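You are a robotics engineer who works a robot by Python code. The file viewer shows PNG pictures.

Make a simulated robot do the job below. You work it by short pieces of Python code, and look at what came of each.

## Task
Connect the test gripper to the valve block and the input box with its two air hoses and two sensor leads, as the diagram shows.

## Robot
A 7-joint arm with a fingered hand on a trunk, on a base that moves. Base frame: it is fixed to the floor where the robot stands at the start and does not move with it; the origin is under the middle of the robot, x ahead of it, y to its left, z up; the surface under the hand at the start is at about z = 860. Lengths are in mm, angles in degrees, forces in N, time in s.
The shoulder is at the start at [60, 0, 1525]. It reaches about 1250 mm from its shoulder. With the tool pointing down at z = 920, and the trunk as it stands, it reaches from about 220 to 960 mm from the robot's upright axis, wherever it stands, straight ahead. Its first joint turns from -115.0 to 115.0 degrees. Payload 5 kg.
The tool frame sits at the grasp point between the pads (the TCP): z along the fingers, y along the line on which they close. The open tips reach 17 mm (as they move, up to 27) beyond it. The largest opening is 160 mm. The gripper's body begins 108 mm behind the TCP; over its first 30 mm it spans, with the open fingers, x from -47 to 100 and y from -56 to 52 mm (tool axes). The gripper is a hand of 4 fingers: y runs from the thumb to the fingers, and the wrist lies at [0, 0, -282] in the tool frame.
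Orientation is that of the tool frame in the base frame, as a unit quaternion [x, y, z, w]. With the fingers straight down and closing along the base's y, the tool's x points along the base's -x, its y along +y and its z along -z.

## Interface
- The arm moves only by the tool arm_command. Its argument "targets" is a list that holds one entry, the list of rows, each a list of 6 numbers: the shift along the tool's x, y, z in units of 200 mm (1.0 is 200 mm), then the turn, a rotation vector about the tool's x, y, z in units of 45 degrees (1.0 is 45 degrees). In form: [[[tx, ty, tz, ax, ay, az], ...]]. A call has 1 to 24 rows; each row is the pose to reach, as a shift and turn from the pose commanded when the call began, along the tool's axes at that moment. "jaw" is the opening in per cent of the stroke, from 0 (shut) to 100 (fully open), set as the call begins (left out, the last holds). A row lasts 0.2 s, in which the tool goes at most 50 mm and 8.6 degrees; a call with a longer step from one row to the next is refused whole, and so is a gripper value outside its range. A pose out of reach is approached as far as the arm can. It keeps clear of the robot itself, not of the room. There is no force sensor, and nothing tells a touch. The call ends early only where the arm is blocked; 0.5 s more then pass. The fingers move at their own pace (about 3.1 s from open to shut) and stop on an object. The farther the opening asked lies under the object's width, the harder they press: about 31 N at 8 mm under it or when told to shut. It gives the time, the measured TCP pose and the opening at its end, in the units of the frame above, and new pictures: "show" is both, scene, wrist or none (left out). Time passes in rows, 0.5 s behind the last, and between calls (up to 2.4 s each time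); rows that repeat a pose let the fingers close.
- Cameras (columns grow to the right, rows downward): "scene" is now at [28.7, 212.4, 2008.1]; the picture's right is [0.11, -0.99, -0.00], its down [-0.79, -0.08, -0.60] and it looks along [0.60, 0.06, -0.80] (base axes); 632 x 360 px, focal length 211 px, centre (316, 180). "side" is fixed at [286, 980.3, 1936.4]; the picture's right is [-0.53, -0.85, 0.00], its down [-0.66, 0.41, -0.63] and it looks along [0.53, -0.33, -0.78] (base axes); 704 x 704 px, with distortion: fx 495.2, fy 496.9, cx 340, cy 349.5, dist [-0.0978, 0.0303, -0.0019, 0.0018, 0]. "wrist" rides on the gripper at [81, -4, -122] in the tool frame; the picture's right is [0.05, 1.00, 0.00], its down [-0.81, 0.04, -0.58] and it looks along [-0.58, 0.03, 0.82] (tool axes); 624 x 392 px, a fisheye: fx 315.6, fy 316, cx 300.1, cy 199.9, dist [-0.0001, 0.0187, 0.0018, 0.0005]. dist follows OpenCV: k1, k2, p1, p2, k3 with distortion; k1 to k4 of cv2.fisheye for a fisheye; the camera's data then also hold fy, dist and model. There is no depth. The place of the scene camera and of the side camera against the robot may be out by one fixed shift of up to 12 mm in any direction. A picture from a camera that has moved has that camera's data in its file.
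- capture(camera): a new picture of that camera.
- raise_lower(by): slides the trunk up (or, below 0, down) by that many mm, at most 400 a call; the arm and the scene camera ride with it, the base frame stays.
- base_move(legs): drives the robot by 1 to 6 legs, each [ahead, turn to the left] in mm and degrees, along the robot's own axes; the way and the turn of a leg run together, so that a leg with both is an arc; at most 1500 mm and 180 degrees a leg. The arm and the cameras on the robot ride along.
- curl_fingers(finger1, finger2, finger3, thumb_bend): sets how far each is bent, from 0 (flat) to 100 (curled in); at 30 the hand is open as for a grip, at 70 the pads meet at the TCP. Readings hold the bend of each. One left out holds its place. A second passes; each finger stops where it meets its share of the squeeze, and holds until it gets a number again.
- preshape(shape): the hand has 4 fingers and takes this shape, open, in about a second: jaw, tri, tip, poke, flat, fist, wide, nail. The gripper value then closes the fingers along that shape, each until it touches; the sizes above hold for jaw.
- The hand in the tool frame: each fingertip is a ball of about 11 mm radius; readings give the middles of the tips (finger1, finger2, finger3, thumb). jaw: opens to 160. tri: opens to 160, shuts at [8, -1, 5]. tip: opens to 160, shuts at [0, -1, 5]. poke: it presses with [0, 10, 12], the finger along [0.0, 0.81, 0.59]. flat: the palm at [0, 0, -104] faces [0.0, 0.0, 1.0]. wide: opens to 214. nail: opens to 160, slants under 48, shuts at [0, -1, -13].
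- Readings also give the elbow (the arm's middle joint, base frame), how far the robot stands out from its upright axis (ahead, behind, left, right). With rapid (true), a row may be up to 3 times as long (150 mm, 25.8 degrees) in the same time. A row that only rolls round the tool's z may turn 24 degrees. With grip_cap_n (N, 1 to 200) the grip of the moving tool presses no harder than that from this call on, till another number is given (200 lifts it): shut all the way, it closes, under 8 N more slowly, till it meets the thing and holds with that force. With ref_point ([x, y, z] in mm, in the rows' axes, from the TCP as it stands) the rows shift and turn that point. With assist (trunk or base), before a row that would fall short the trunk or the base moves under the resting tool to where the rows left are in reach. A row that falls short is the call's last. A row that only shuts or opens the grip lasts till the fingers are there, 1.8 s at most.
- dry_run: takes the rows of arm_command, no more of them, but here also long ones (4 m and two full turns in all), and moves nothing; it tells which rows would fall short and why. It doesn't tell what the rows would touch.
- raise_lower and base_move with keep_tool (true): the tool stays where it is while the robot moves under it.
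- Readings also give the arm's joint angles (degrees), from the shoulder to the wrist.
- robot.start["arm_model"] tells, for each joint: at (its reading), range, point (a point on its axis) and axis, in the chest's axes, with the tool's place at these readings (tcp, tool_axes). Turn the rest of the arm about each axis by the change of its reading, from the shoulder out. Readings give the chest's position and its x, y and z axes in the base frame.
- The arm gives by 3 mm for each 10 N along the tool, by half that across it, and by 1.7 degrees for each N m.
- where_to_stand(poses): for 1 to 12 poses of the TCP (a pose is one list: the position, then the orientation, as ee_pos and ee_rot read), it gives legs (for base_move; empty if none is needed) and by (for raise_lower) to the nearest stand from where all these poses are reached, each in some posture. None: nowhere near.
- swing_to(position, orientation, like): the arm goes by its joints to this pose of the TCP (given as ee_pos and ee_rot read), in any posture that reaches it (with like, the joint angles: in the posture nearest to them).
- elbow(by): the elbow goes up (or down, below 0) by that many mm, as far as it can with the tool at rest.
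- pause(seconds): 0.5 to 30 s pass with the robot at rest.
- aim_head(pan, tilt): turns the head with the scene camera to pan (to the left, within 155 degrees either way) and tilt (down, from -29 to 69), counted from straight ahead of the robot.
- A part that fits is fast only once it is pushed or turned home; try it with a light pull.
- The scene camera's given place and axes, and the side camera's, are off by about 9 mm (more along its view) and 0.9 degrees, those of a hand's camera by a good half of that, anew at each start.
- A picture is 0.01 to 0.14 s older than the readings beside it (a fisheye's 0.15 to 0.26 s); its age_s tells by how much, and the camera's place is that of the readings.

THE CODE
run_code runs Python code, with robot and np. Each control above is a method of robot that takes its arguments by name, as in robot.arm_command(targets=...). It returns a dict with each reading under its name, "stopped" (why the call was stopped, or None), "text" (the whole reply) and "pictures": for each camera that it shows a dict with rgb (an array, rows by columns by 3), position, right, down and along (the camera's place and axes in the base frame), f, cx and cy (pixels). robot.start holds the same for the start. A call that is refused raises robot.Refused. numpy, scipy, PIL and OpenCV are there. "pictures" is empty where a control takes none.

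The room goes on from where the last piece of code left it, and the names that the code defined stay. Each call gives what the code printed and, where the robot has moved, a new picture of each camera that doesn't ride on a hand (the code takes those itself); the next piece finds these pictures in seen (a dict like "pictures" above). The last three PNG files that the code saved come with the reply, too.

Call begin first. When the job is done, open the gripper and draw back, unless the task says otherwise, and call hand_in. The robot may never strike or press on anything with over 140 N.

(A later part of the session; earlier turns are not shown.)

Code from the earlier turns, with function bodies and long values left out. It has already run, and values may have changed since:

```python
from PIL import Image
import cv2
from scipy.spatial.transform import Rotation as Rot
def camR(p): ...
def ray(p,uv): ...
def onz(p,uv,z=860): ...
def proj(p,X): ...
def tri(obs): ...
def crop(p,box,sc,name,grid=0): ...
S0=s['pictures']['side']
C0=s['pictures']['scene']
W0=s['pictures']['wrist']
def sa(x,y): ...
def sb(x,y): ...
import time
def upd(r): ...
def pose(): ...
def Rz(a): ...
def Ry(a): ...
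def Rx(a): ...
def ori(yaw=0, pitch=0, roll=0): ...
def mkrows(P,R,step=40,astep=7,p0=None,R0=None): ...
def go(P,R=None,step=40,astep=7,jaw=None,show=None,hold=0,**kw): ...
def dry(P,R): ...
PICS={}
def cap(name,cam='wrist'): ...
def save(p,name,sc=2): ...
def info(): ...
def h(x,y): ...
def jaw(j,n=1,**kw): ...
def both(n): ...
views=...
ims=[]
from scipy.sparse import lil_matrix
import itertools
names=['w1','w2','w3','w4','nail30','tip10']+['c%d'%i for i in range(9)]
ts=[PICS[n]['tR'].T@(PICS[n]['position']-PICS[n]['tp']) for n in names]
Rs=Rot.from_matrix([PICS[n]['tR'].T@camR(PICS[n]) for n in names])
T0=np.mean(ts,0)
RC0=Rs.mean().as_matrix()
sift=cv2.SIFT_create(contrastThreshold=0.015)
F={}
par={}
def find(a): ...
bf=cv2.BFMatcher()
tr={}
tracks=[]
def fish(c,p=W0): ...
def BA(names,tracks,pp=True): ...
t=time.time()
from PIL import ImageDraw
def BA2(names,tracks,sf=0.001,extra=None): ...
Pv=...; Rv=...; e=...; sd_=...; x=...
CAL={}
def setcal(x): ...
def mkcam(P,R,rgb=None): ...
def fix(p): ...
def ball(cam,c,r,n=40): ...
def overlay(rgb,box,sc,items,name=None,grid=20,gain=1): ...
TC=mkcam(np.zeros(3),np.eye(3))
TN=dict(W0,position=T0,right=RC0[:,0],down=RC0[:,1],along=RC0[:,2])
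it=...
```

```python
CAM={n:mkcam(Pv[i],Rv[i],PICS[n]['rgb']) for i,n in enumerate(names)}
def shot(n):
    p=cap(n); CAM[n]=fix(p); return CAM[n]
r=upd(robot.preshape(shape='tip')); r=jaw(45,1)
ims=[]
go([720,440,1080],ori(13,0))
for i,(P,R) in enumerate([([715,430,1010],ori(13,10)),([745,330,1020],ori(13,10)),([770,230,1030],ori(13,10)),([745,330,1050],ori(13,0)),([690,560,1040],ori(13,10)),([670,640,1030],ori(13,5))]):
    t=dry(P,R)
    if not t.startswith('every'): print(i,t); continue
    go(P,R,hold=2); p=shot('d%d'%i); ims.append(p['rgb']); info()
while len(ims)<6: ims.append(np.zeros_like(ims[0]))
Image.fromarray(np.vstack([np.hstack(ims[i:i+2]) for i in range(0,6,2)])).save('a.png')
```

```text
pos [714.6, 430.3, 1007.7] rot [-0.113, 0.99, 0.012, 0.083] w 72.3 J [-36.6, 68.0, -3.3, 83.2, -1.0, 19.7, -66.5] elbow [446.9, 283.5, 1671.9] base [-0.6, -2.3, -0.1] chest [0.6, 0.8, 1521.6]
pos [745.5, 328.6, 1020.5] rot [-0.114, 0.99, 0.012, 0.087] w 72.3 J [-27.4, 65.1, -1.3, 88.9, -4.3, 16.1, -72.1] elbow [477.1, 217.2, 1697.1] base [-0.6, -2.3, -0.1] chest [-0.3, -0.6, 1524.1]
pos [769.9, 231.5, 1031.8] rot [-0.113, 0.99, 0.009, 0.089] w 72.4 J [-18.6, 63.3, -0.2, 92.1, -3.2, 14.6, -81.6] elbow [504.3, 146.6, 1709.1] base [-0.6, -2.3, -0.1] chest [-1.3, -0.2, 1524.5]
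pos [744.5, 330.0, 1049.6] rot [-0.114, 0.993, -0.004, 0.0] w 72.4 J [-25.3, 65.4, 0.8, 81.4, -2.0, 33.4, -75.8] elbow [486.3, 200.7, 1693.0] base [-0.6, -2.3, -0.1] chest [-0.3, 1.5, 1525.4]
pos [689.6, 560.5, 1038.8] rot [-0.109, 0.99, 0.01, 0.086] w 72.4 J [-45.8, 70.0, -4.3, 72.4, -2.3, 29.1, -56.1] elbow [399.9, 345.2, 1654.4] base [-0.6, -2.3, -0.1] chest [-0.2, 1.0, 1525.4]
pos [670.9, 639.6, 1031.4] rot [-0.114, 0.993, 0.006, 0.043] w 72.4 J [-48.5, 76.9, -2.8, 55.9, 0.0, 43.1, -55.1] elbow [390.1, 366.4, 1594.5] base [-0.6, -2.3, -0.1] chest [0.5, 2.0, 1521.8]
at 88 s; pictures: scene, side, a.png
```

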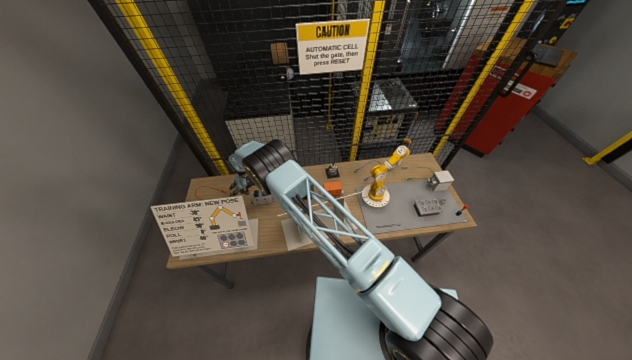

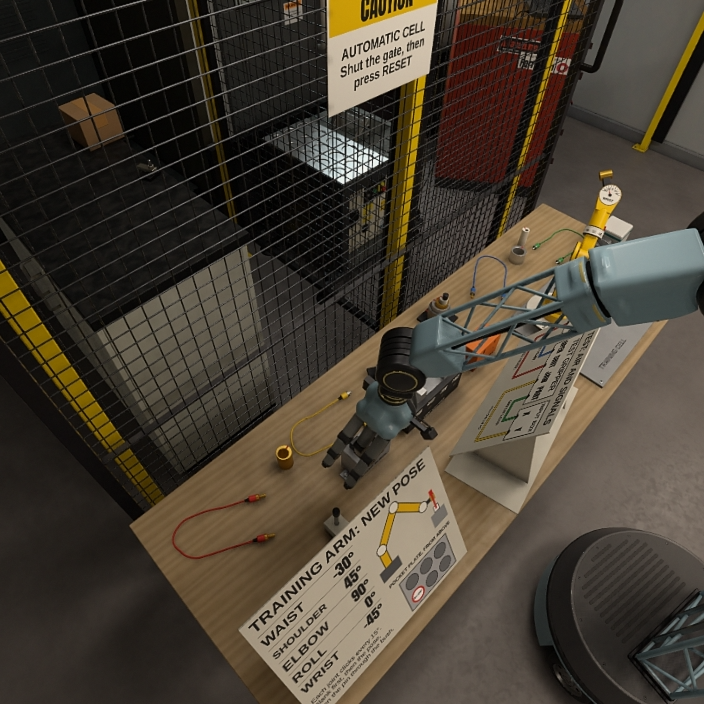

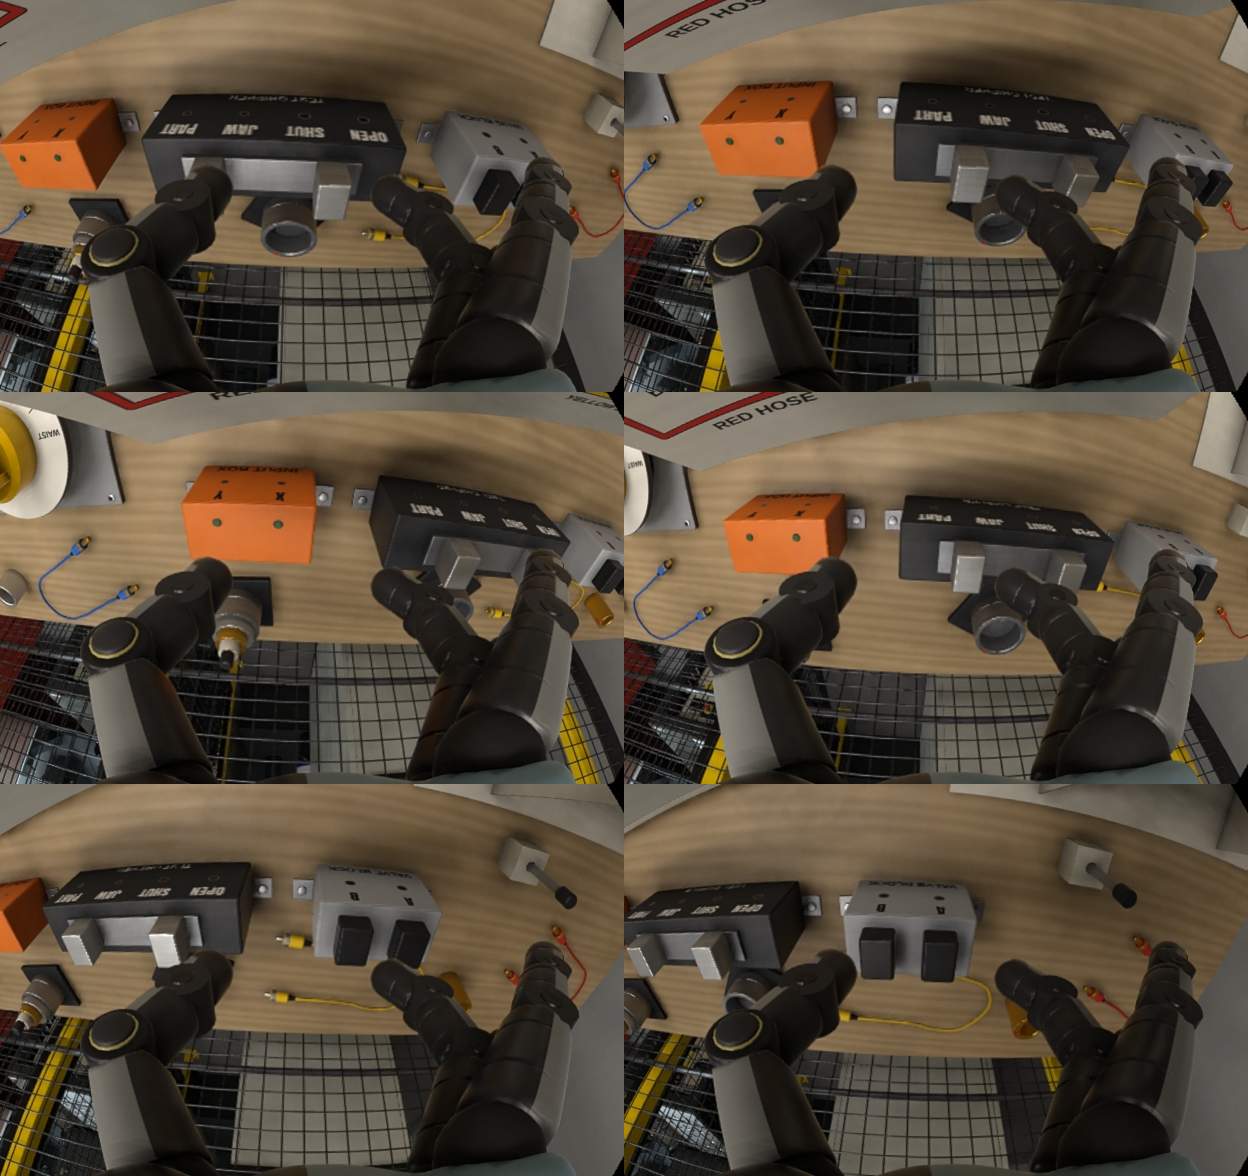

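```python
def feats(n):
    g=cv2.cvtColor(PICS[n]['rgb'],cv2.COLOR_RGB2GRAY); g2=cv2.resize(g,None,fx=2,fy=2,interpolation=cv2.INTER_CUBIC)
    k,d=sift.detectAndCompute(g2,None)
    uv=np.array([q.pt for q in k])/2-0.375
    X=onz(CAM[n],uv,880); u=(X[:,0]*np.cos(np.radians(13))+X[:,1]*np.sin(np.radians(13)))
    ok=(u<1090)&(u>500)&(ray(CAM[n],uv)[:,2]<-0.3)&(uv[:,1]<155)|((uv[:,1]<260)&(uv[:,0]>240)&(uv[:,0]<365)&(u<1090))
    F[n]=(uv[ok],d[ok])
def mktracks(names):
    par={}
    def find(a):
        while par.setdefault(a,a)!=a: a=par[a]
        return a
    for a,b in itertools.combinations(names,2):
        for x,y in bf.knnMatch(F[a][1],F[b][1],k=2):
            if x.distance<0.72*y.distance:
                X,e=tri([(CAM[a],F[a][0][x.queryIdx]),(CAM[b],F[b][0][x.trainIdx])])
                if np.abs(e).max()<2 and 820<X[2]<1200: par[find((a,x.queryIdx))]=find((b,x.trainIdx))
    tr={}
    for k in list(par): tr.setdefault(find(k),[]).append(k)
    out=[]
    for t in tr.values():
        if len(t)>=3 and len({a for a,_ in t})==len(t):
            o=[(a,F[a][0][i]) for a,i in t]; X,e=tri([(CAM[a],u) for a,u in o])
            if np.abs(e).max()<4: out.append((X,o))
    return out
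for i in range(6): feats('d%d'%i)
names+=['d%d'%i for i in range(6)]
tracks=mktracks(names)
x,e,sd_,Pv,Rv=BA2(names,tracks); print(len(tracks),np.round(x[:9],2).tolist(),np.median(e))
setcal(x); CAM.update({n:mkcam(Pv[i],Rv[i],PICS[n]['rgb']) for i,n in enumerate(names)}); TC=mkcam(np.zeros(3),np.eye(3))
def ortho(cam,O,ex,ey,w,hh,sc,gain=1):
    a,b=np.meshgrid((np.arange(int(w*sc))+.5)/sc,(np.arange(int(hh*sc))+.5)/sc)
    X=np.array(O,float)+a.reshape(-1,1)*np.array(ex,float)+b.reshape(-1,1)*np.array(ey,float)
    uv=proj(cam,X).reshape(a.shape+(2,)).astype(np.float32)
    im=cv2.remap(cam['rgb'],uv[...,0],uv[...,1],cv2.INTER_CUBIC)
    return np.clip(255*(im/255.)**(1/gain),0,255).astype(np.uint8)
XX=x[9+6*len(names):].reshape(-1,3)
print(np.histogram(XX[:,2],bins=np.arange(830,980,5)))
overlay(CAM['d0']['rgb'],(130,80,420,200),4.5,[],'a.png',10,1.8)
overlay(CAM['d2']['rgb'],(170,50,460,190),4.5,[],'b.png',10,1.5)
overlay(CAM['d5']['rgb'],(90,80,380,220),4.5,[],'c.png',10,1.5)
```

```text
604 [6.6, -2.39, -9.56, 0.65, 0.3, 0.14, -1.1, -0.13, 0.0] 0.25760332075817427
(array([ 1,  3,  5, 26, 64, 78, 48, 17, 16,  5, 13,  8,  8,  6, 15, 15, 15, 24, 20, 12, 25, 13,  9, 10, 11,  7, 12,  5,  9]), array([830, 835, 840, 845, 850, 855, 860, 865, 870, 875, 880, 885, 890, 895, 900, 905, 910, 915, 920, 925, 930, 935, 940, 945, 950, 955, 960, 965, 970, 975]))
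at 88 s; pictures: a.png, b.png, c.png
```

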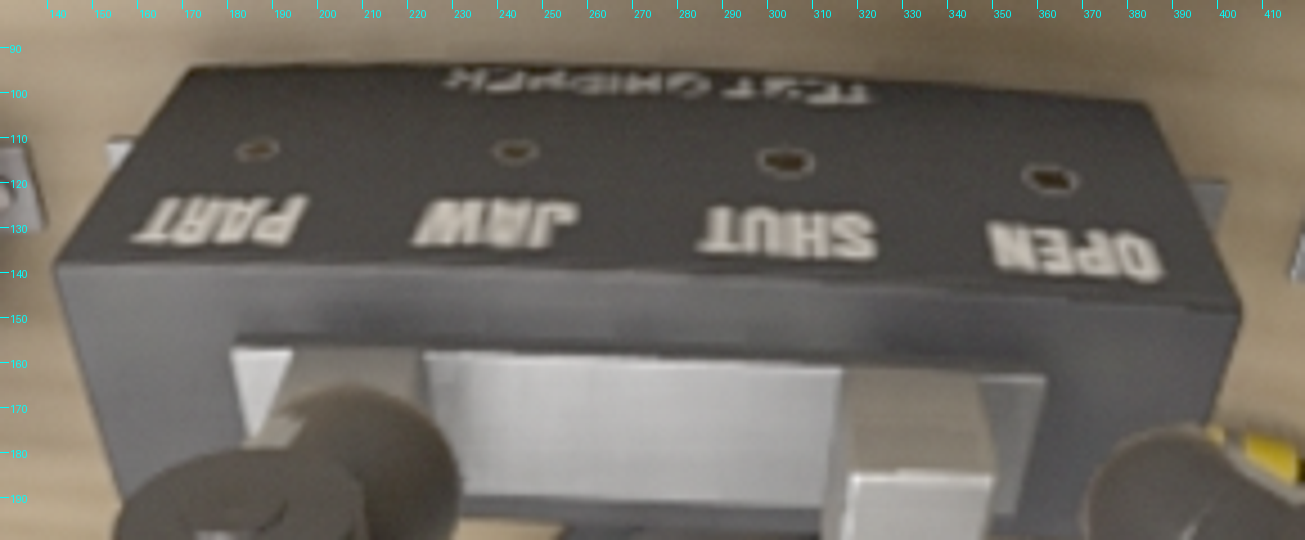

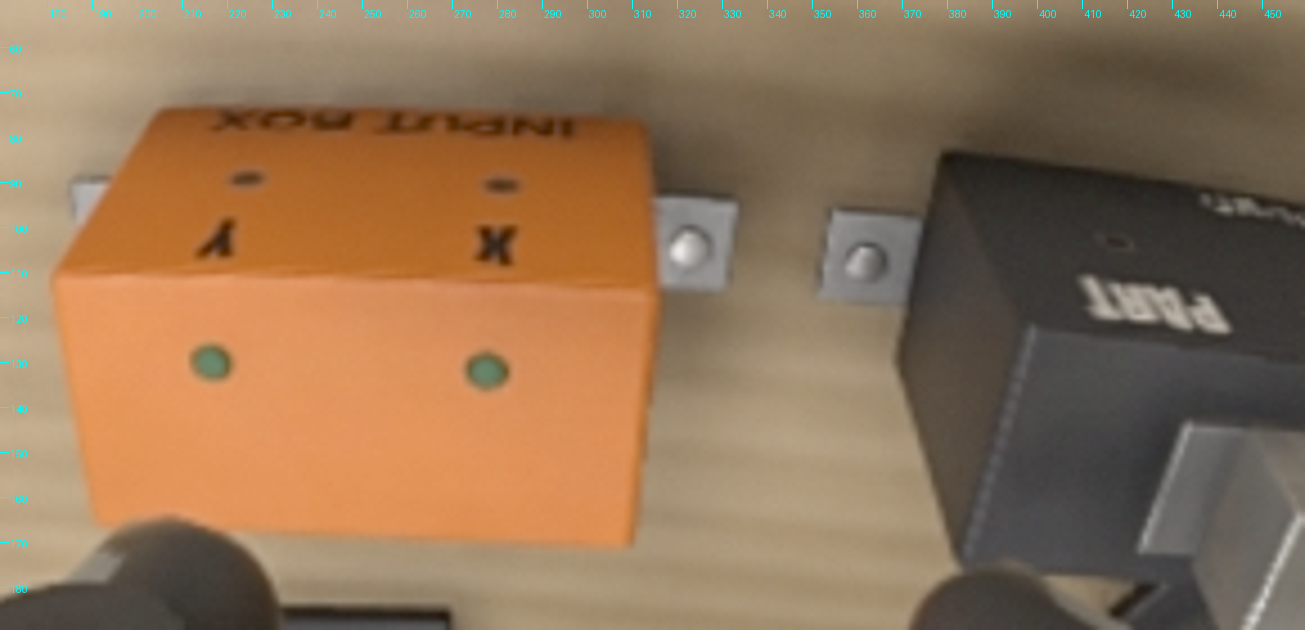

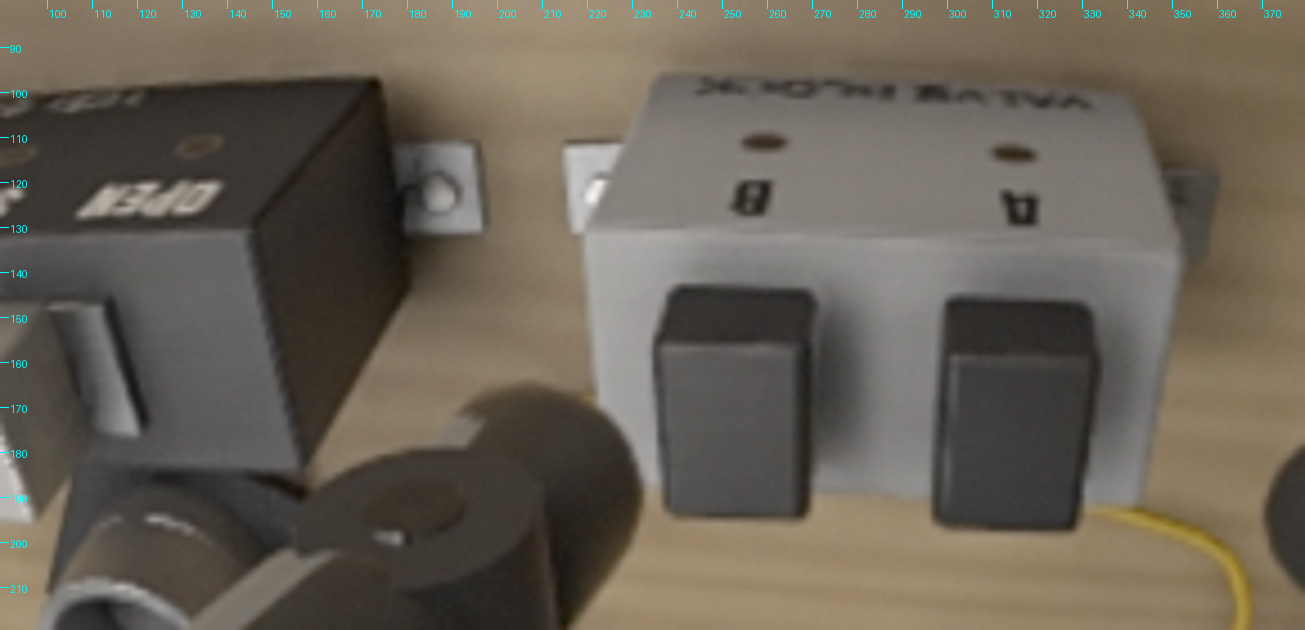

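```python
def px(box,sc,x,y): return (box[0]+x/sc-.5,box[1]+y/sc-.5)
A_=lambda x,y:px((130,80),4.5,x,y); B_=lambda x,y:px((170,50),4.5,x,y); C_=lambda x,y:px((90,80),4.5,x,y)
d0,d2,d5=CAM['d0'],CAM['d2'],CAM['d5']
print('grip top front R',tri([(d0,A_(55,265)),(d2,B_(1032,324))]))
print('grip bot front R',tri([(d0,A_(190,68)),(d2,B_(942,150))]))
print('grip top front L',tri([(d0,A_(1243,310)),(d5,C_(250,230))]))
print('grip bot front L',tri([(d0,A_(1148,103)),(d5,C_(380,77))]))
print('PART',tri([(d0,A_(257,150)),(d2,B_(1115,241))]))
print('OPEN',tri([(d0,A_(1050,178)),(d5,C_(198,146))]))
a=tri([(d0,A_(55,265)),(d2,B_(1032,324))])[0]; b=tri([(d0,A_(1243,310)),(d5,C_(250,230))])[0]
yaw=np.degrees(np.arctan2(-(b-a)[0],(b-a)[1])); print(yaw)
def frame(y):
    return np.array([np.cos(np.radians(y)),np.sin(np.radians(y)),0]),np.array([-np.sin(np.radians(y)),np.cos(np.radians(y)),0])
U,S=frame(yaw); Z=np.array([0,0,1.]); print(a@U,a@S,b@S)
uf=a@U
ims=[ortho(CAM[n],uf*U+540*S+950*Z,-S,-Z,600,100,2.3,1.6) for n in ('d0','d1','d2','d4','d5','w4')]
Image.fromarray(np.vstack(ims)).save('a.png')
```

```text
grip top front R (array([762.4, 312.8, 929.2]), [array([-0. , -0.2]), array([0. , 0.2])])
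grip bot front R (array([762.8, 312.3, 851.2]), [array([-0., -0.]), array([-0.,  0.])])
grip top front L (array([717.3, 514.9, 929.1]), [array([ 0. , -0.1]), array([-0.,  0.])])
grip bot front L (array([716.7, 514.8, 852. ]), [array([ 0. , -0.1]), array([-0. ,  0.1])])
PART (array([754.8, 339.7, 892.4]), [array([-0. , -0.1]), array([-0. ,  0.1])])
OPEN (array([721.9, 486.2, 892.2]), [array([-0.,  0.]), array([ 0., -0.])])
12.587294276704233
812.2694900388874 139.11576841003617 346.18371857691477
at 88 s; pictures: a.png
```

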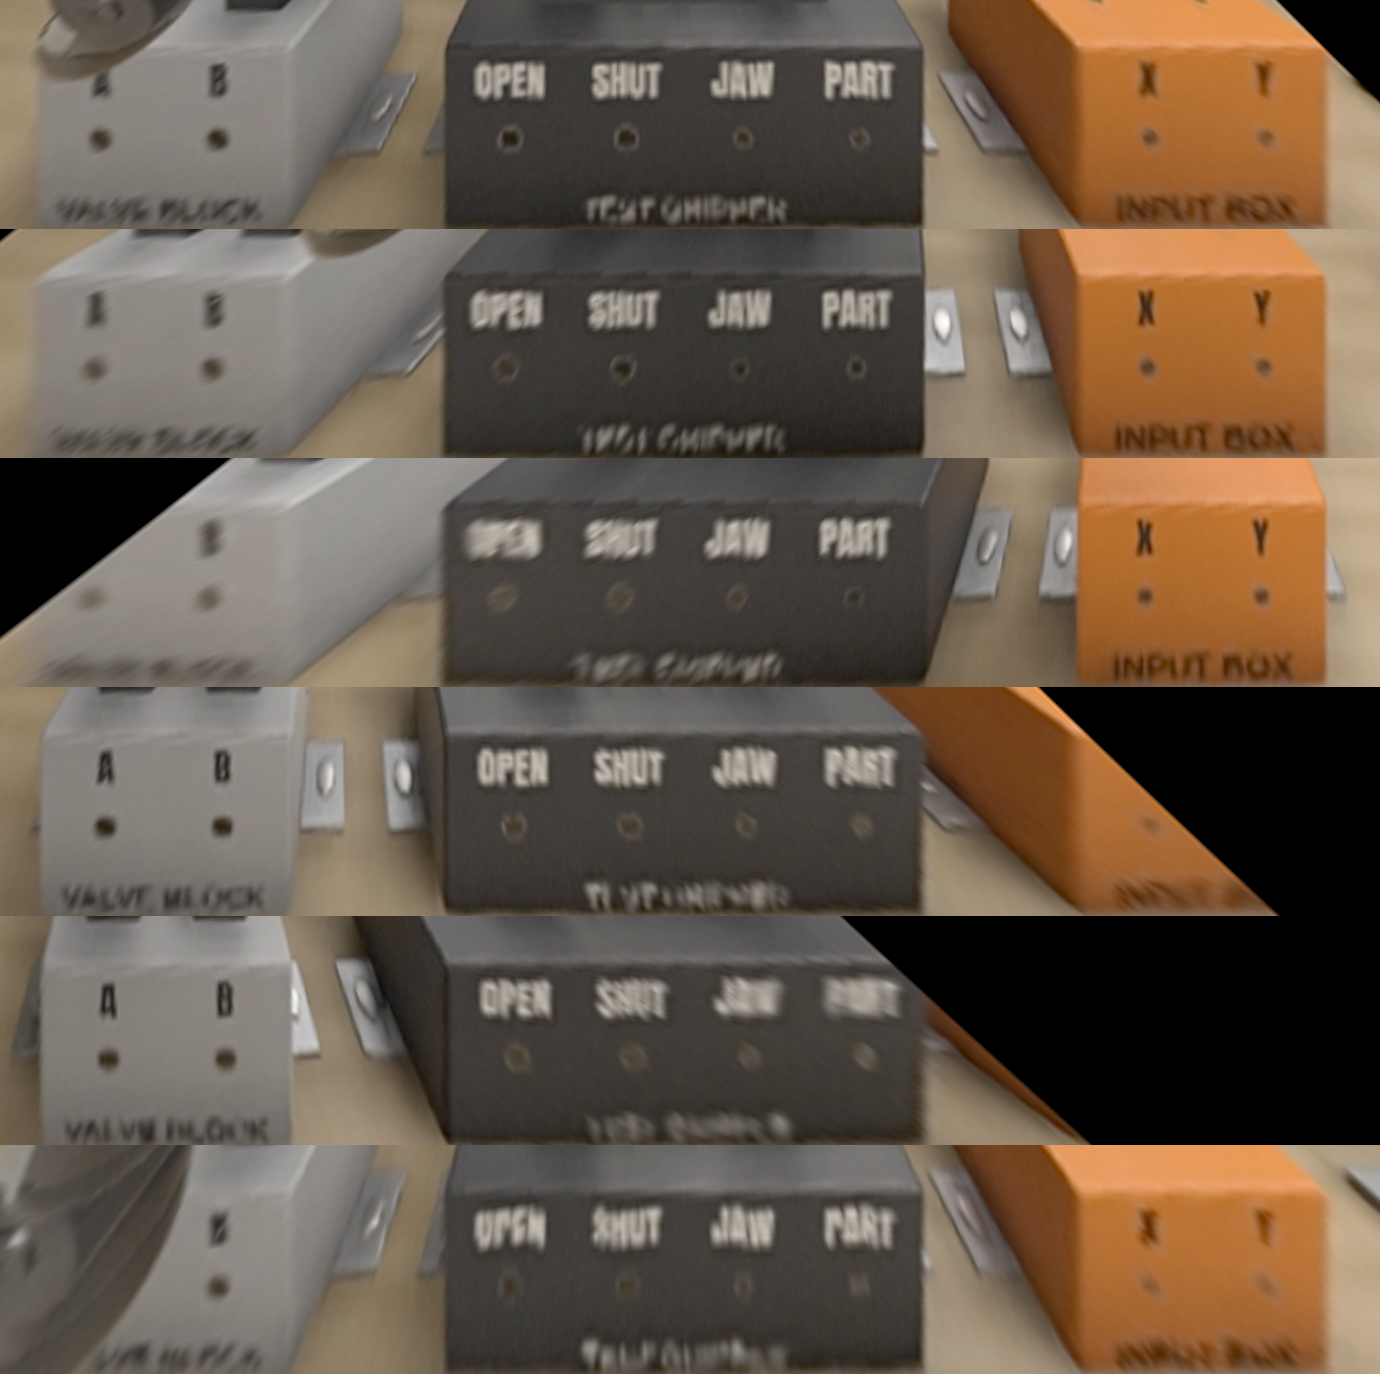

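```python
uf=810.6
def portfit(cam,X,rad=7):
    sc=5; O=X+rad*1.6*S+rad*1.6*Z
    im=ortho(cam,O,-S,-Z,rad*3.2,rad*3.2,sc).astype(float)
    # centre of symmetry
    g=cv2.GaussianBlur(im,(0,0),2); n=g.shape[0]; hw=int(rad*0.95*sc); best=None; c=n//2
    E=np.zeros((31,31))
    for i in range(31):
        for j in range(31):
            a=g[c+i-15-hw:c+i-15+hw,c+j-15-hw:c+j-15+hw]; a=a-a.mean((0,1)); E[i,j]=(a*a[::-1,::-1]).sum()/(a*a).sum()
    i,j=np.unravel_index(E.argmax(),E.shape)
    return O-S*(c+j-15)/sc-Z*(c+i-15)/sc,E.max()
ps={'A':494.5,'B':444.5,'OPEN':317.7,'SHUT':267.7,'JAW':217.5,'PART':167.3,'X':41,'Y':-9}
vs={'A':['d4','d5','d0','c4'],'B':['d4','d5','d0','c4','w4'],'OPEN':['d0','d4','d1','w4','c4'],'SHUT':['d0','d4','d1','w4','c4'],'JAW':['d0','d1','d3','d2','w4'],'PART':['d0','d1','d2','d3'],'X':['d1','d2','d3','d0'],'Y':['d1','d2','d3','d0']}
PORT={}
for k,s_ in ps.items():
    X=uf*U+s_*S+892*Z; o=[]
    for n in vs[k]:
        Y,q=portfit(CAM[n],X); o.append((CAM[n],proj(CAM[n],Y))); print('  ',n,round(Y@S,1),round(Y[2],1),round(q,2),end='')
    Y,e=tri(o); PORT[k]=Y; print('\n',k,round(Y@U,1),round(Y@S,1),round(Y[2],1),np.abs(e).max())
def topmap(cam,u0,u1,s0,s1,z,sc,name=None,grid=50,gain=1.2):
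    im=Image.fromarray(ortho(cam,u1*U+s1*S+z*Z,-S,-U,s1-s0,u1-u0,sc,gain)); d=ImageDraw.Draw(im)
    for s_ in np.arange(np.ceil(s0/grid)*grid,s1,grid):
        X=(s1-s_)*sc; d.line([(X,0),(X,10)],fill=(0,255,255)); d.text((X+2,10),'%d'%s_,fill=(0,255,255))
        for u_ in np.arange(np.ceil(u0/grid)*grid,u1,grid):
            Y=(u1-u_)*sc; d.point([(X,Y),(X+1,Y),(X-1,Y),(X,Y+1),(X,Y-1)],fill=(0,255,255))
    for u_ in np.arange(np.ceil(u0/grid)*grid,u1,grid):
        Y=(u1-u_)*sc; d.line([(0,Y),(10,Y)],fill=(0,255,255)); d.text((12,Y-4),'%d'%u_,fill=(0,255,255))
    if name: im.save(name)
    return im
topmap(CAM['c0'],600,1100,-250,650,850,1.5,'a.png'); topmap(CAM['c2'],600,1100,200,1000,850,1.5,'b.png'); topmap(CAM['w1'],450,1150,-850,250,850,1.3,'c.png')
```

```text
d4 492.9 892.4 0.99   d5 492.5 891.2 0.99   d0 493.1 892.2 0.99   c4 493.1 892.2 0.98
 A 810.2 492.5 893.0 0.3
   d4 442.7 892.6 0.99   d5 442.3 891.4 0.99   d0 442.9 892.4 0.99   c4 442.9 892.4 0.99   w4 443.1 892.0 0.99
 B 810.2 442.5 893.0 0.3
   d0 317.3 892.6 0.92   d4 317.5 892.8 0.75   d1 317.7 892.8 0.93   w4 317.5 892.4 0.63   c4 317.5 892.4 0.82
 OPEN 810.5 317.4 892.9 0.2
   d0 267.3 892.8 0.86   d4 267.7 893.0 0.88   d1 267.5 892.8 0.82   w4 267.3 893.0 0.71   c4 267.5 892.8 0.83
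 SHUT 810.7 267.4 892.7 0.2
   d0 217.5 893.0 0.92   d1 217.3 892.6 0.76   d3 217.5 892.8 0.89   d2 217.1 893.2 0.85   w4 217.5 893.0 0.82
 JAW 810.7 217.4 892.6 0.2
   d0 167.3 892.6 0.91   d1 167.3 893.2 0.9   d2 167.1 893.0 0.71   d3 167.3 892.8 0.83
 PART 810.7 167.3 892.6 0.2
   d1 42.6 893.0 0.97   d2 42.2 893.2 0.96   d3 42.6 893.0 0.89   d0 42.6 892.8 0.94
 X 810.9 42.3 892.3 0.1
   d1 -7.2 893.2 0.93   d2 -7.6 893.2 0.97   d3 -7.2 893.0 0.92   d0 -7.0 892.8 0.9
 Y 811.0 -7.8 892.1 0.1
at 88 s; pictures: a.png, b.png, c.png
```

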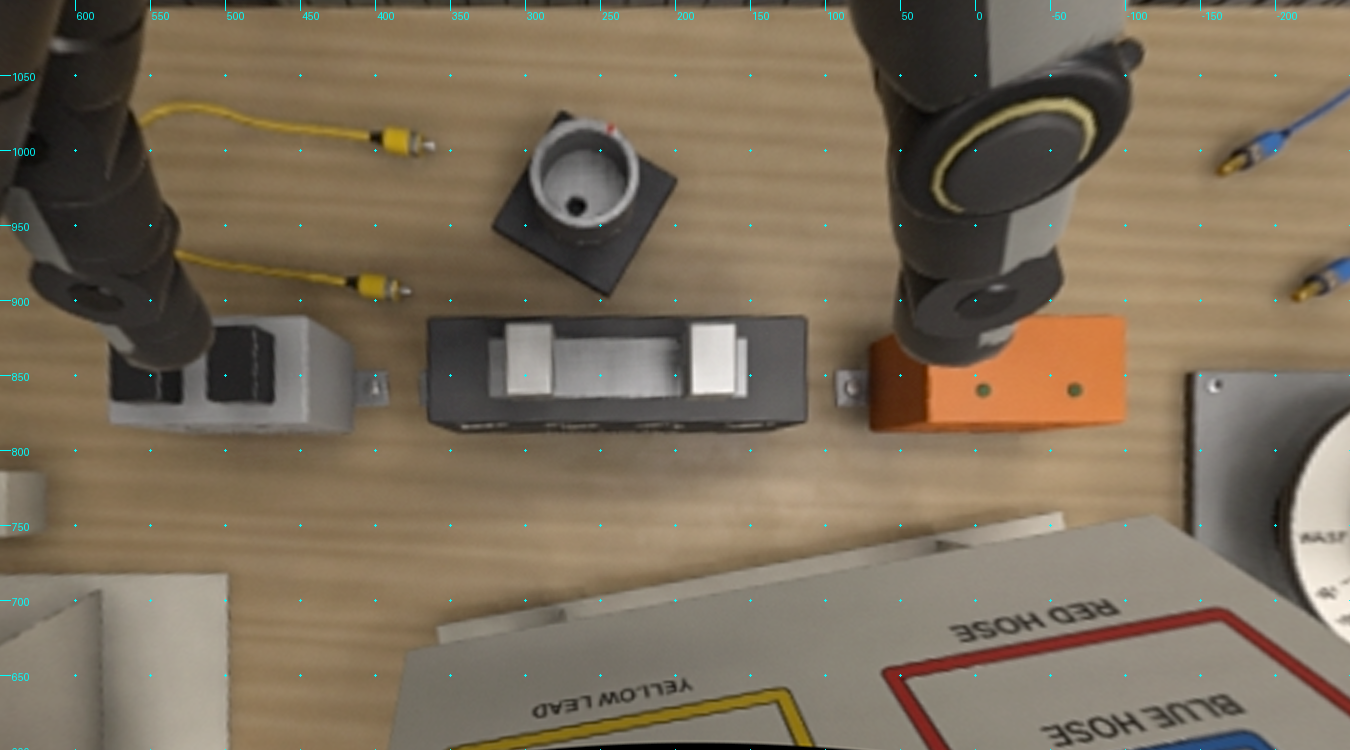

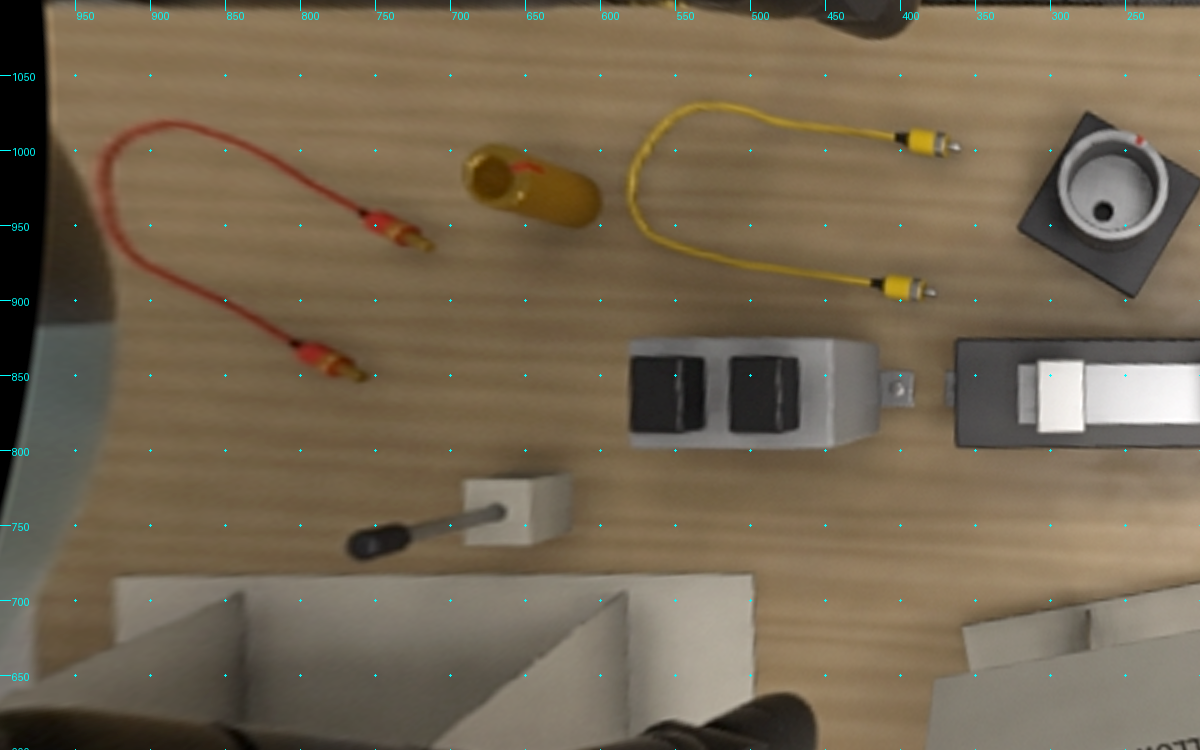

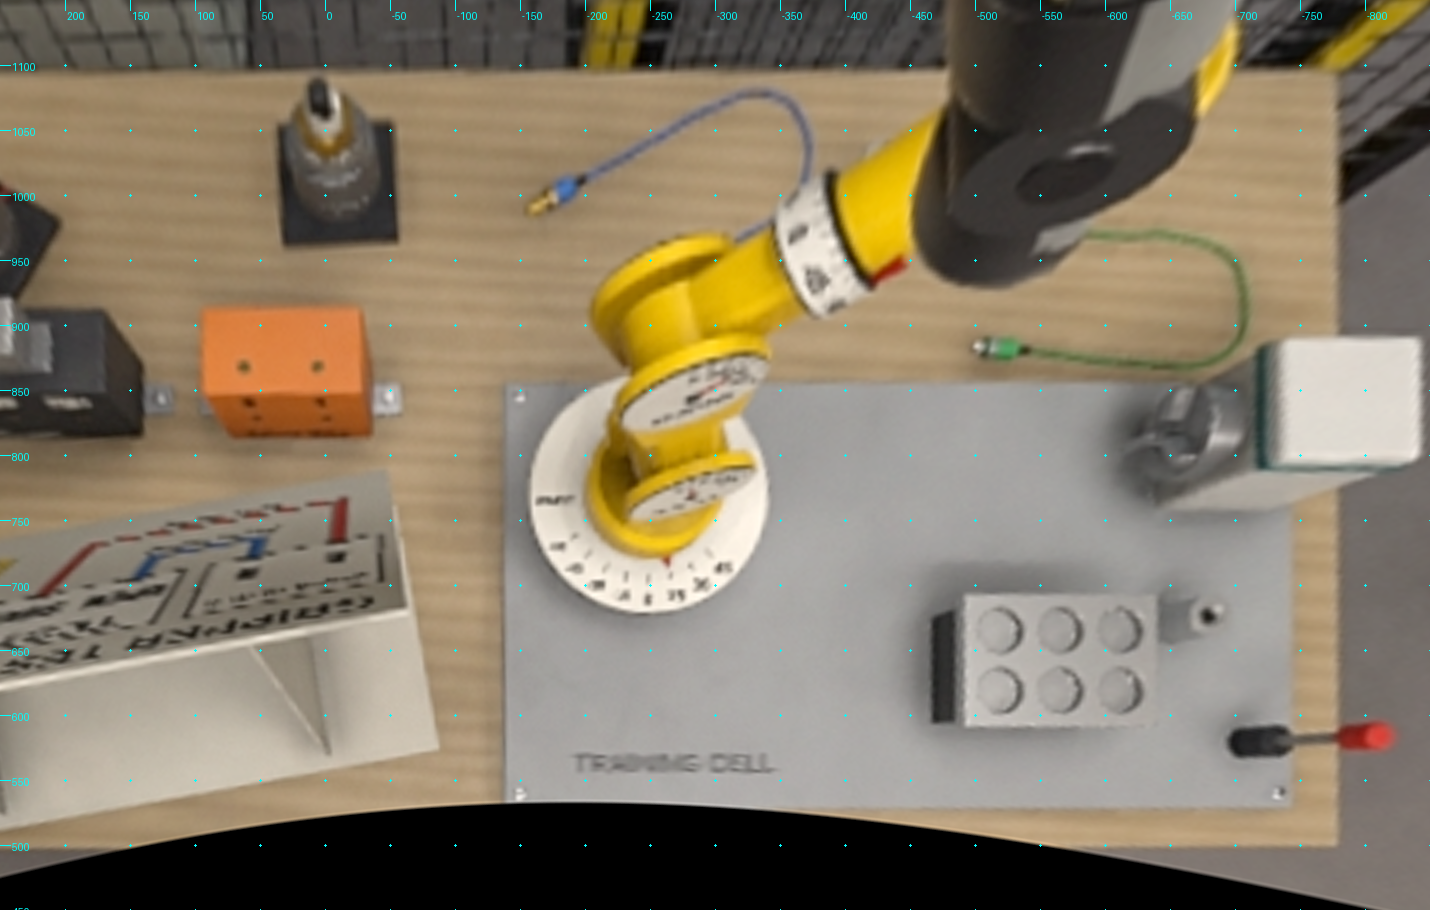

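```python
def W(u,s_,z): return u*U+s_*S+z*Z
def T(X): 
    X=np.asarray(X,float); return np.stack([X@U,X@S,X[...,2]],-1)
YAW=yaw
for k,s_ in {'A':492.5,'B':442.5,'OPEN':317.4,'SHUT':267.4,'JAW':217.4,'PART':167.3,'X':42.3,'Y':-7.7}.items(): PORT[k]=W(810.6,s_,892.7)
go(W(800,450,1120),ori(YAW))
print(dry(W(890,400,1060),ori(YAW,-10)))
go(W(870,400,1060),ori(YAW,-15),hold=2); shot('y0'); info()
go(W(800,300,1200),ori(YAW)); go([640,50,1400],ori(YAW))
r=upd(robot.aim_head(pan=30,tilt=69)); p=r['pictures']['scene']; save(p,'a.png'); PICS['h1']=p
r=upd(robot.aim_head(pan=-60,tilt=60)); p=r['pictures']['scene']; save(p,'b.png'); PICS['h2']=p
r=upd(robot.aim_head(pan=6,tilt=53))
topmap(CAM['y0'],880,1040,340,440,858,8,'c.png',10)
print('feet',T(onz(C0,(232,288),0)),T(onz(C0,(413,260),0)))
for z in (200,300,400,500,600): print(z,onz(C0,(317,278),z))
```

```text
go: off by [ 0.1 -1.5  2.8]
would fall short: row 2 (row 2: the arm is stretched; short by 29.0 mm and 3.0 degrees; no clear posture reaches the last pose from here; it does with the base 200.0 mm ahead and 0.0 to the left; it does with the tool turned by [25.0, -16.0, -4.0] degrees about the base axes; with assist the robot looks for a place from which the rows are in reach)
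fingertips at the last pose, as now bent (base frame): [[728.0, 702.0, 1078.0], [770.0, 631.0, 1052.0], [785.0, 715.0, 1067.0], [792.0, 538.0, 1054.0]]
go: off by [-21.    9.5  14.8]
pos [740.9, 589.5, 1074.8] rot [-0.112, 0.989, -0.01, -0.095] w 72.4 J [-39.6, 94.9, -2.7, 11.6, 7.8, 83.4, -64.9] elbow [444.1, 309.5, 1443.9] base [-0.6, -2.3, -0.1] chest [-0.5, 0.0, 1526.6]
feet [503.6 878.7   0. ] [ 552.3 -757.9    0. ]
200 [413.8 245.4 200. ]
300 [392.5 243.5 300. ]
400 [371.2 241.7 400. ]
500 [349.9 239.9 500. ]
600 [328.6 238.1 600. ]
at 101 s; pictures: scene, side, a.png, b.png, c.png
```

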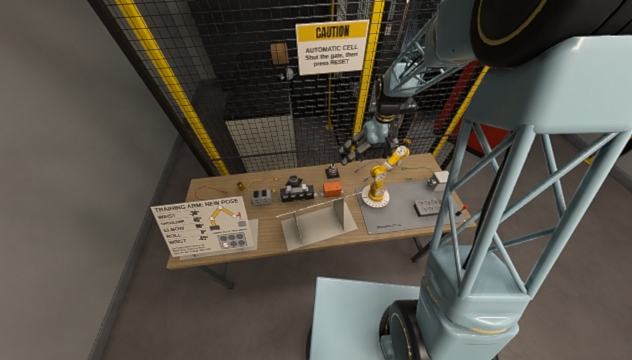

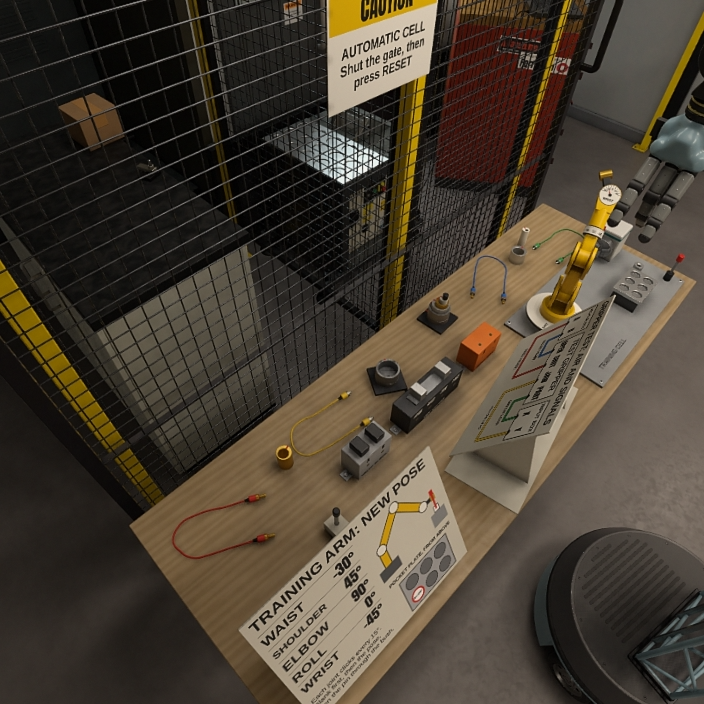

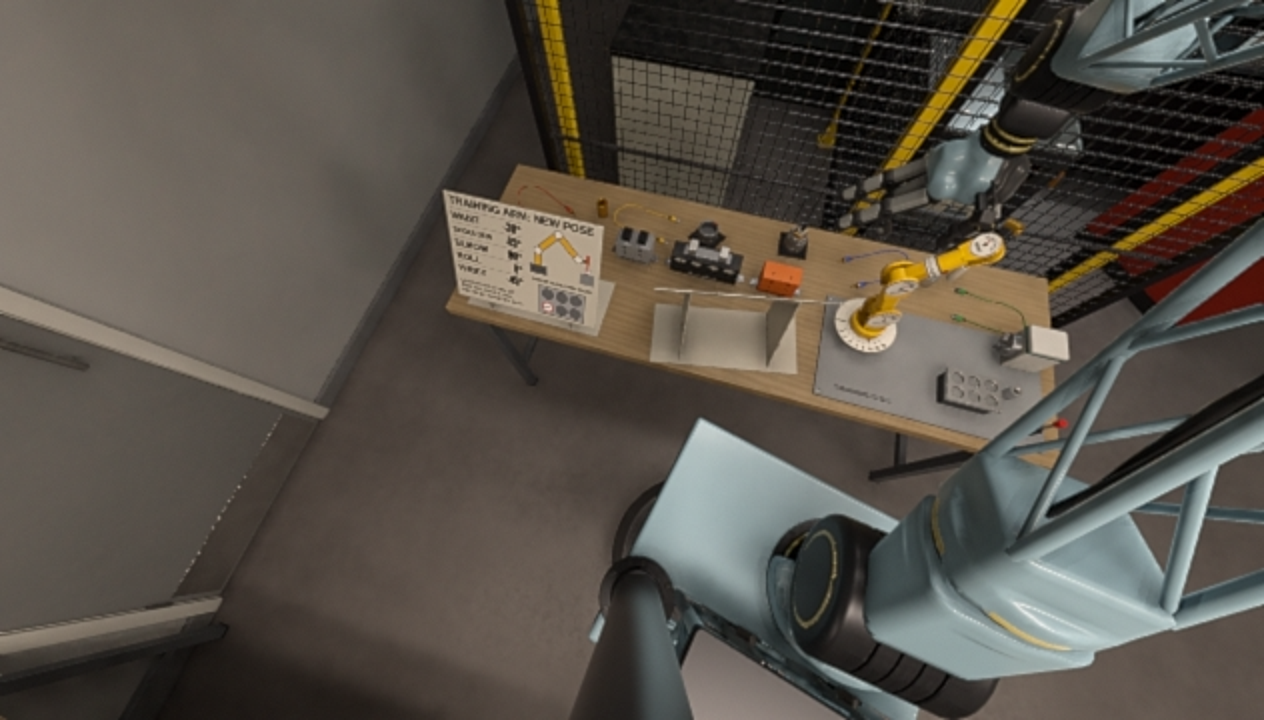

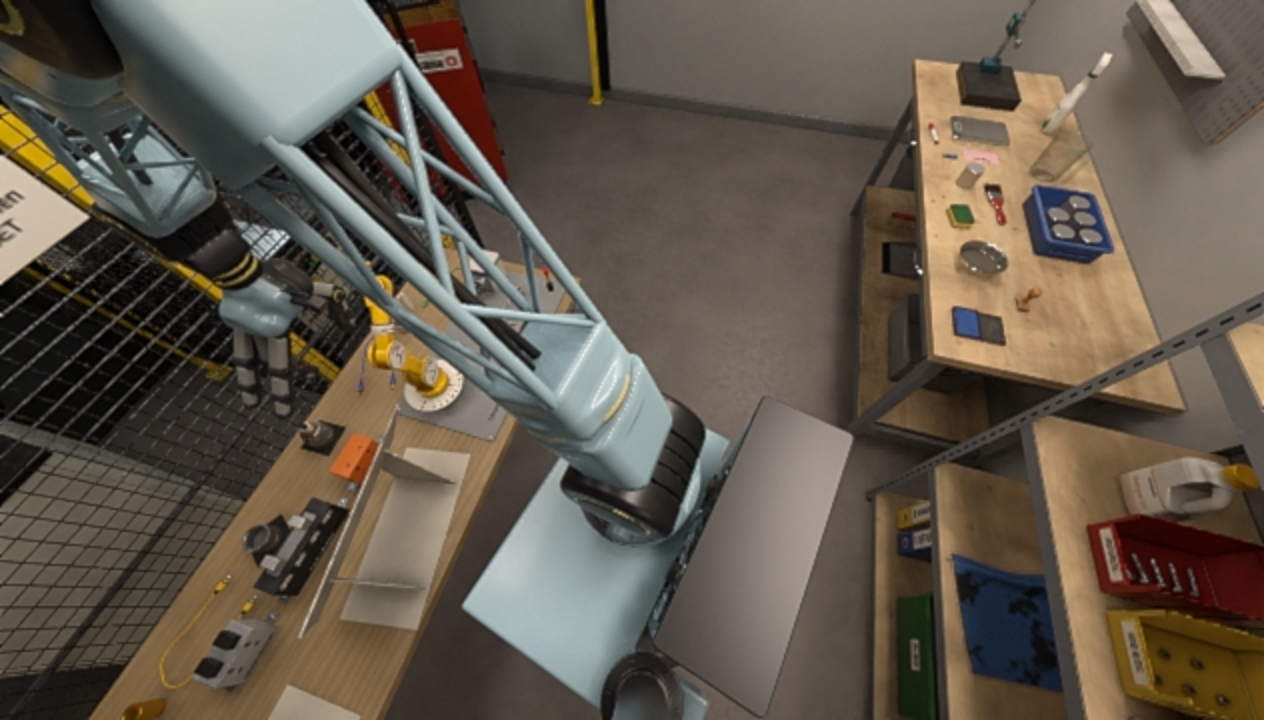

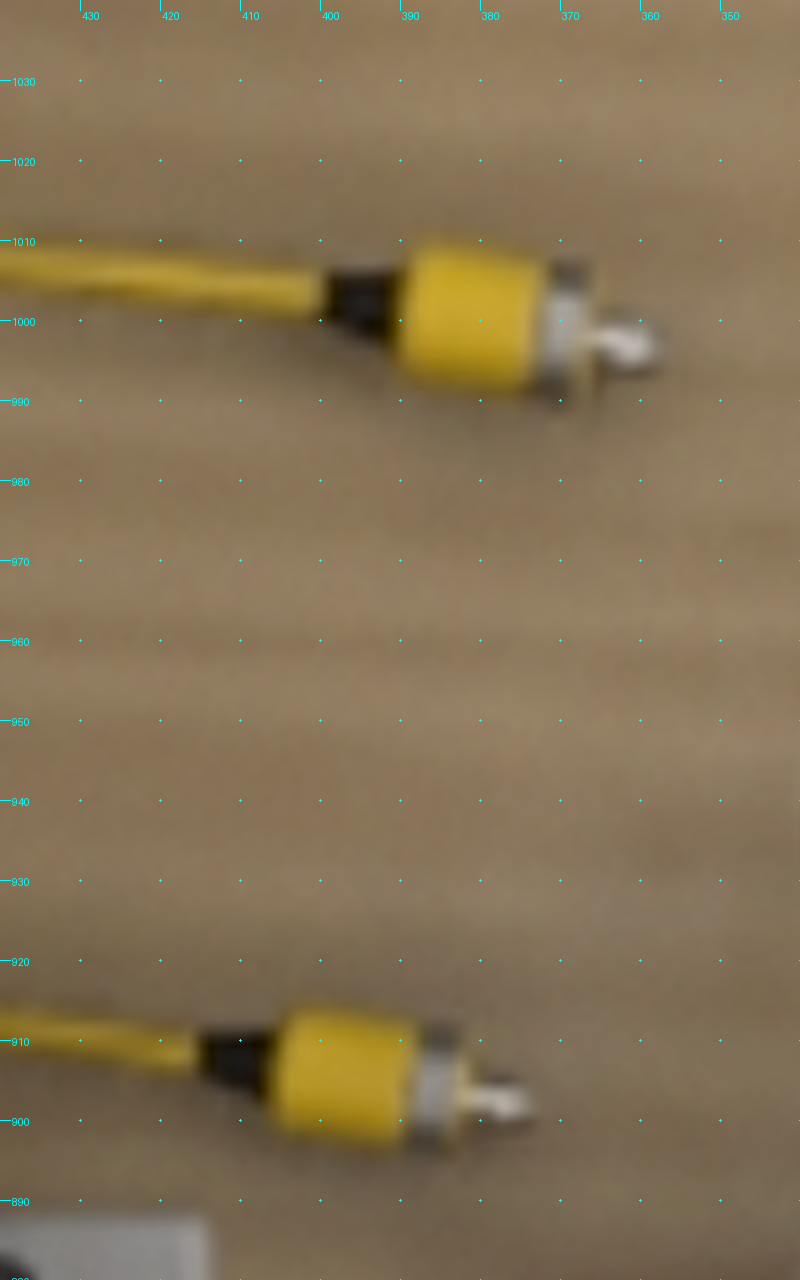

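```python
def cc(i,x,y): return (CAM['c%d'%i],(x-624*(i%2),y-392*(i//2)))
def tt(n,o): 
    X,e=tri(o); print(n,T(X),np.abs(e).max()); return X
w1,w2,w3,w4=[CAM[k] for k in('w1','w2','w3','w4')]
sBR=tt('sign bot R',[(w1,h(624,235)),(w2,h(315,109)),(w3,h(170,159)),(w4,h(40,219)),(CAM['d2'],(152,51)),(CAM['d3'],(77,78))])
sBL=tt('sign bot L',[(w2,h(762,40)),(w3,h(765,45)),(w4,h(786,50)),cc(2,441,523),cc(0,378,50)])
tt('red corner',[(w2,h(302,72)),(w3,h(130,120)),(CAM['d3'],(40,45)),cc(0,41,71),cc(5,697,974)])
tt('yellow corner',[(w2,h(541,17)),(w3,h(432,23)),(w4,h(297,34)),cc(0,203,17),cc(5,778,827),cc(6,148,1301)])
tt('sign top R',[(w1,h(617,140)),(S0,sa(1142,260))])
tt('lever ball',[(w1,h(1133,308)),(w2,h(1006,175)),(w3,h(1085,234)),(w4,h(1171,296)),(CAM['d5'],(503,113))])
tt('lever block top corner',[(w4,h(1135,233)),(CAM['d5'],(490,67))])
print('side-cam pts'); 
for n,a,b in [('elbow dial',h(1136,430),None)]: pass
tt('elbow dial',[(fix(dict(W0,tp=np.array(robot.start['ee_pos']),tR=Rot.from_quat(robot.start['ee_rot']).as_matrix())),h(1136,430)),(w1,h(424,272))])
tt('wrist dial',[(S0,(610,193)),(C0,sb(1045,80))])
tt('arm top',[(S0,(605,174)),(C0,sb(1067,45))])
Wf=fix(dict(W0,tp=np.array(robot.start['ee_pos']),tR=Rot.from_quat(robot.start['ee_rot']).as_matrix())); CAM['w0']=Wf
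tt('white box top',[(Wf,h(364,413)),(w1,h(66,252))]);tt('white box top2',[(Wf,h(490,475)),(w1,h(138,302))])
tt('white stick top',[(Wf,h(665,563)),(w2,h(66,332))]); tt('ring top',[(Wf,h(734,514)),(w2,h(111,303))])
tt('tool top',[(w1,h(643,435)),(w2,h(364,337)),(CAM['d2'],(226,272))])
tt('bush top',[cc(2,244,697),cc(1,1024,304),cc(5,1214,843)])
tt('jaw top',[(CAM['d0'],A_(850,475)),(CAM['d4'],(149,137))])
def onx(uv,x0):
    d=ray(TC,uv); return TC['position']+d*(x0-TC['position'][0])/d[0]
E_=lambda x,y:px((190,130),3,x,y)
for n,uv,x0 in [('f3 DIP',E_(307,445),-20),('f3 DIP edge',E_(310,399),-20),('f3 PIP',E_(580,502),-19),('f3 PIP edge',E_(580,450),-19),('f2 DIP',E_(585,199),10),('f2 DIP edge',E_(590,167),10),('f2 PIP',E_(762,363),11),('th IP',E_(125,186),13),('th IP edge',E_(125,147),13),('th MCP',(155,236),15),('f1 DIP',E_(1092,140),40),('f1 PIP',E_(1097,258),41)]: print(n,onx(uv,x0))
topmap(Wf,780,1110,-780,-250,858,2.5,'a.png')
```

```text
sign bot R [761.3 -52.5 928.7] 1.4
sign bot L [685.2 361.1 920.1] 1.8
red corner [719.9 -33.3 993.5] 6.8
yellow corner [681.6 168.1 989.1] 3.4
sign top R [ 615.6  -79.3 1174.6] 1.7
lever ball [766.  639.  947.1] 1.3
lever block top corner [745.4 661.6 878.2] 1.4
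side-cam pts
elbow dial [ 717.5 -202.  1145.4] 0.2
wrist dial [ 771.7 -301.9 1259.4] 1.0
arm top [ 810.8 -338.6 1278.2] 0.9
white box top [ 759. -720.  956.] 2.9
white box top2 [ 836.1 -628.8  953.6] 0.5
white stick top [1015.7 -492.4  921.2] 0.4
ring top [ 986.7 -413.1  892.7] 0.0
tool top [992.4 -12.5 960.7] 1.1
bush top [953.3 593.3 926.8] 0.9
jaw top [818.2 277.9 962.9] 7.5
f3 DIP [-20.   -3.4 -37.4]
f3 DIP edge [-20.   -3.  -27.7]
f3 PIP [-19.   36.5 -49. ]
f3 PIP edge [-19.   38.5 -38.7]
f2 DIP [ 10.   38.5 -12.8]
f2 DIP edge [10.  41.7 -3.1]
f2 PIP [ 11.   54.2 -50.9]
th IP [ 13.  -31.3 -18.9]
th IP edge [ 13.  -33.2  -8. ]
th MCP [ 15.  -54.  -52.6]
f1 DIP [ 40.  111.1 -35.7]
f1 PIP [ 41.   83.4 -67.1]
at 101 s; pictures: a.png
```

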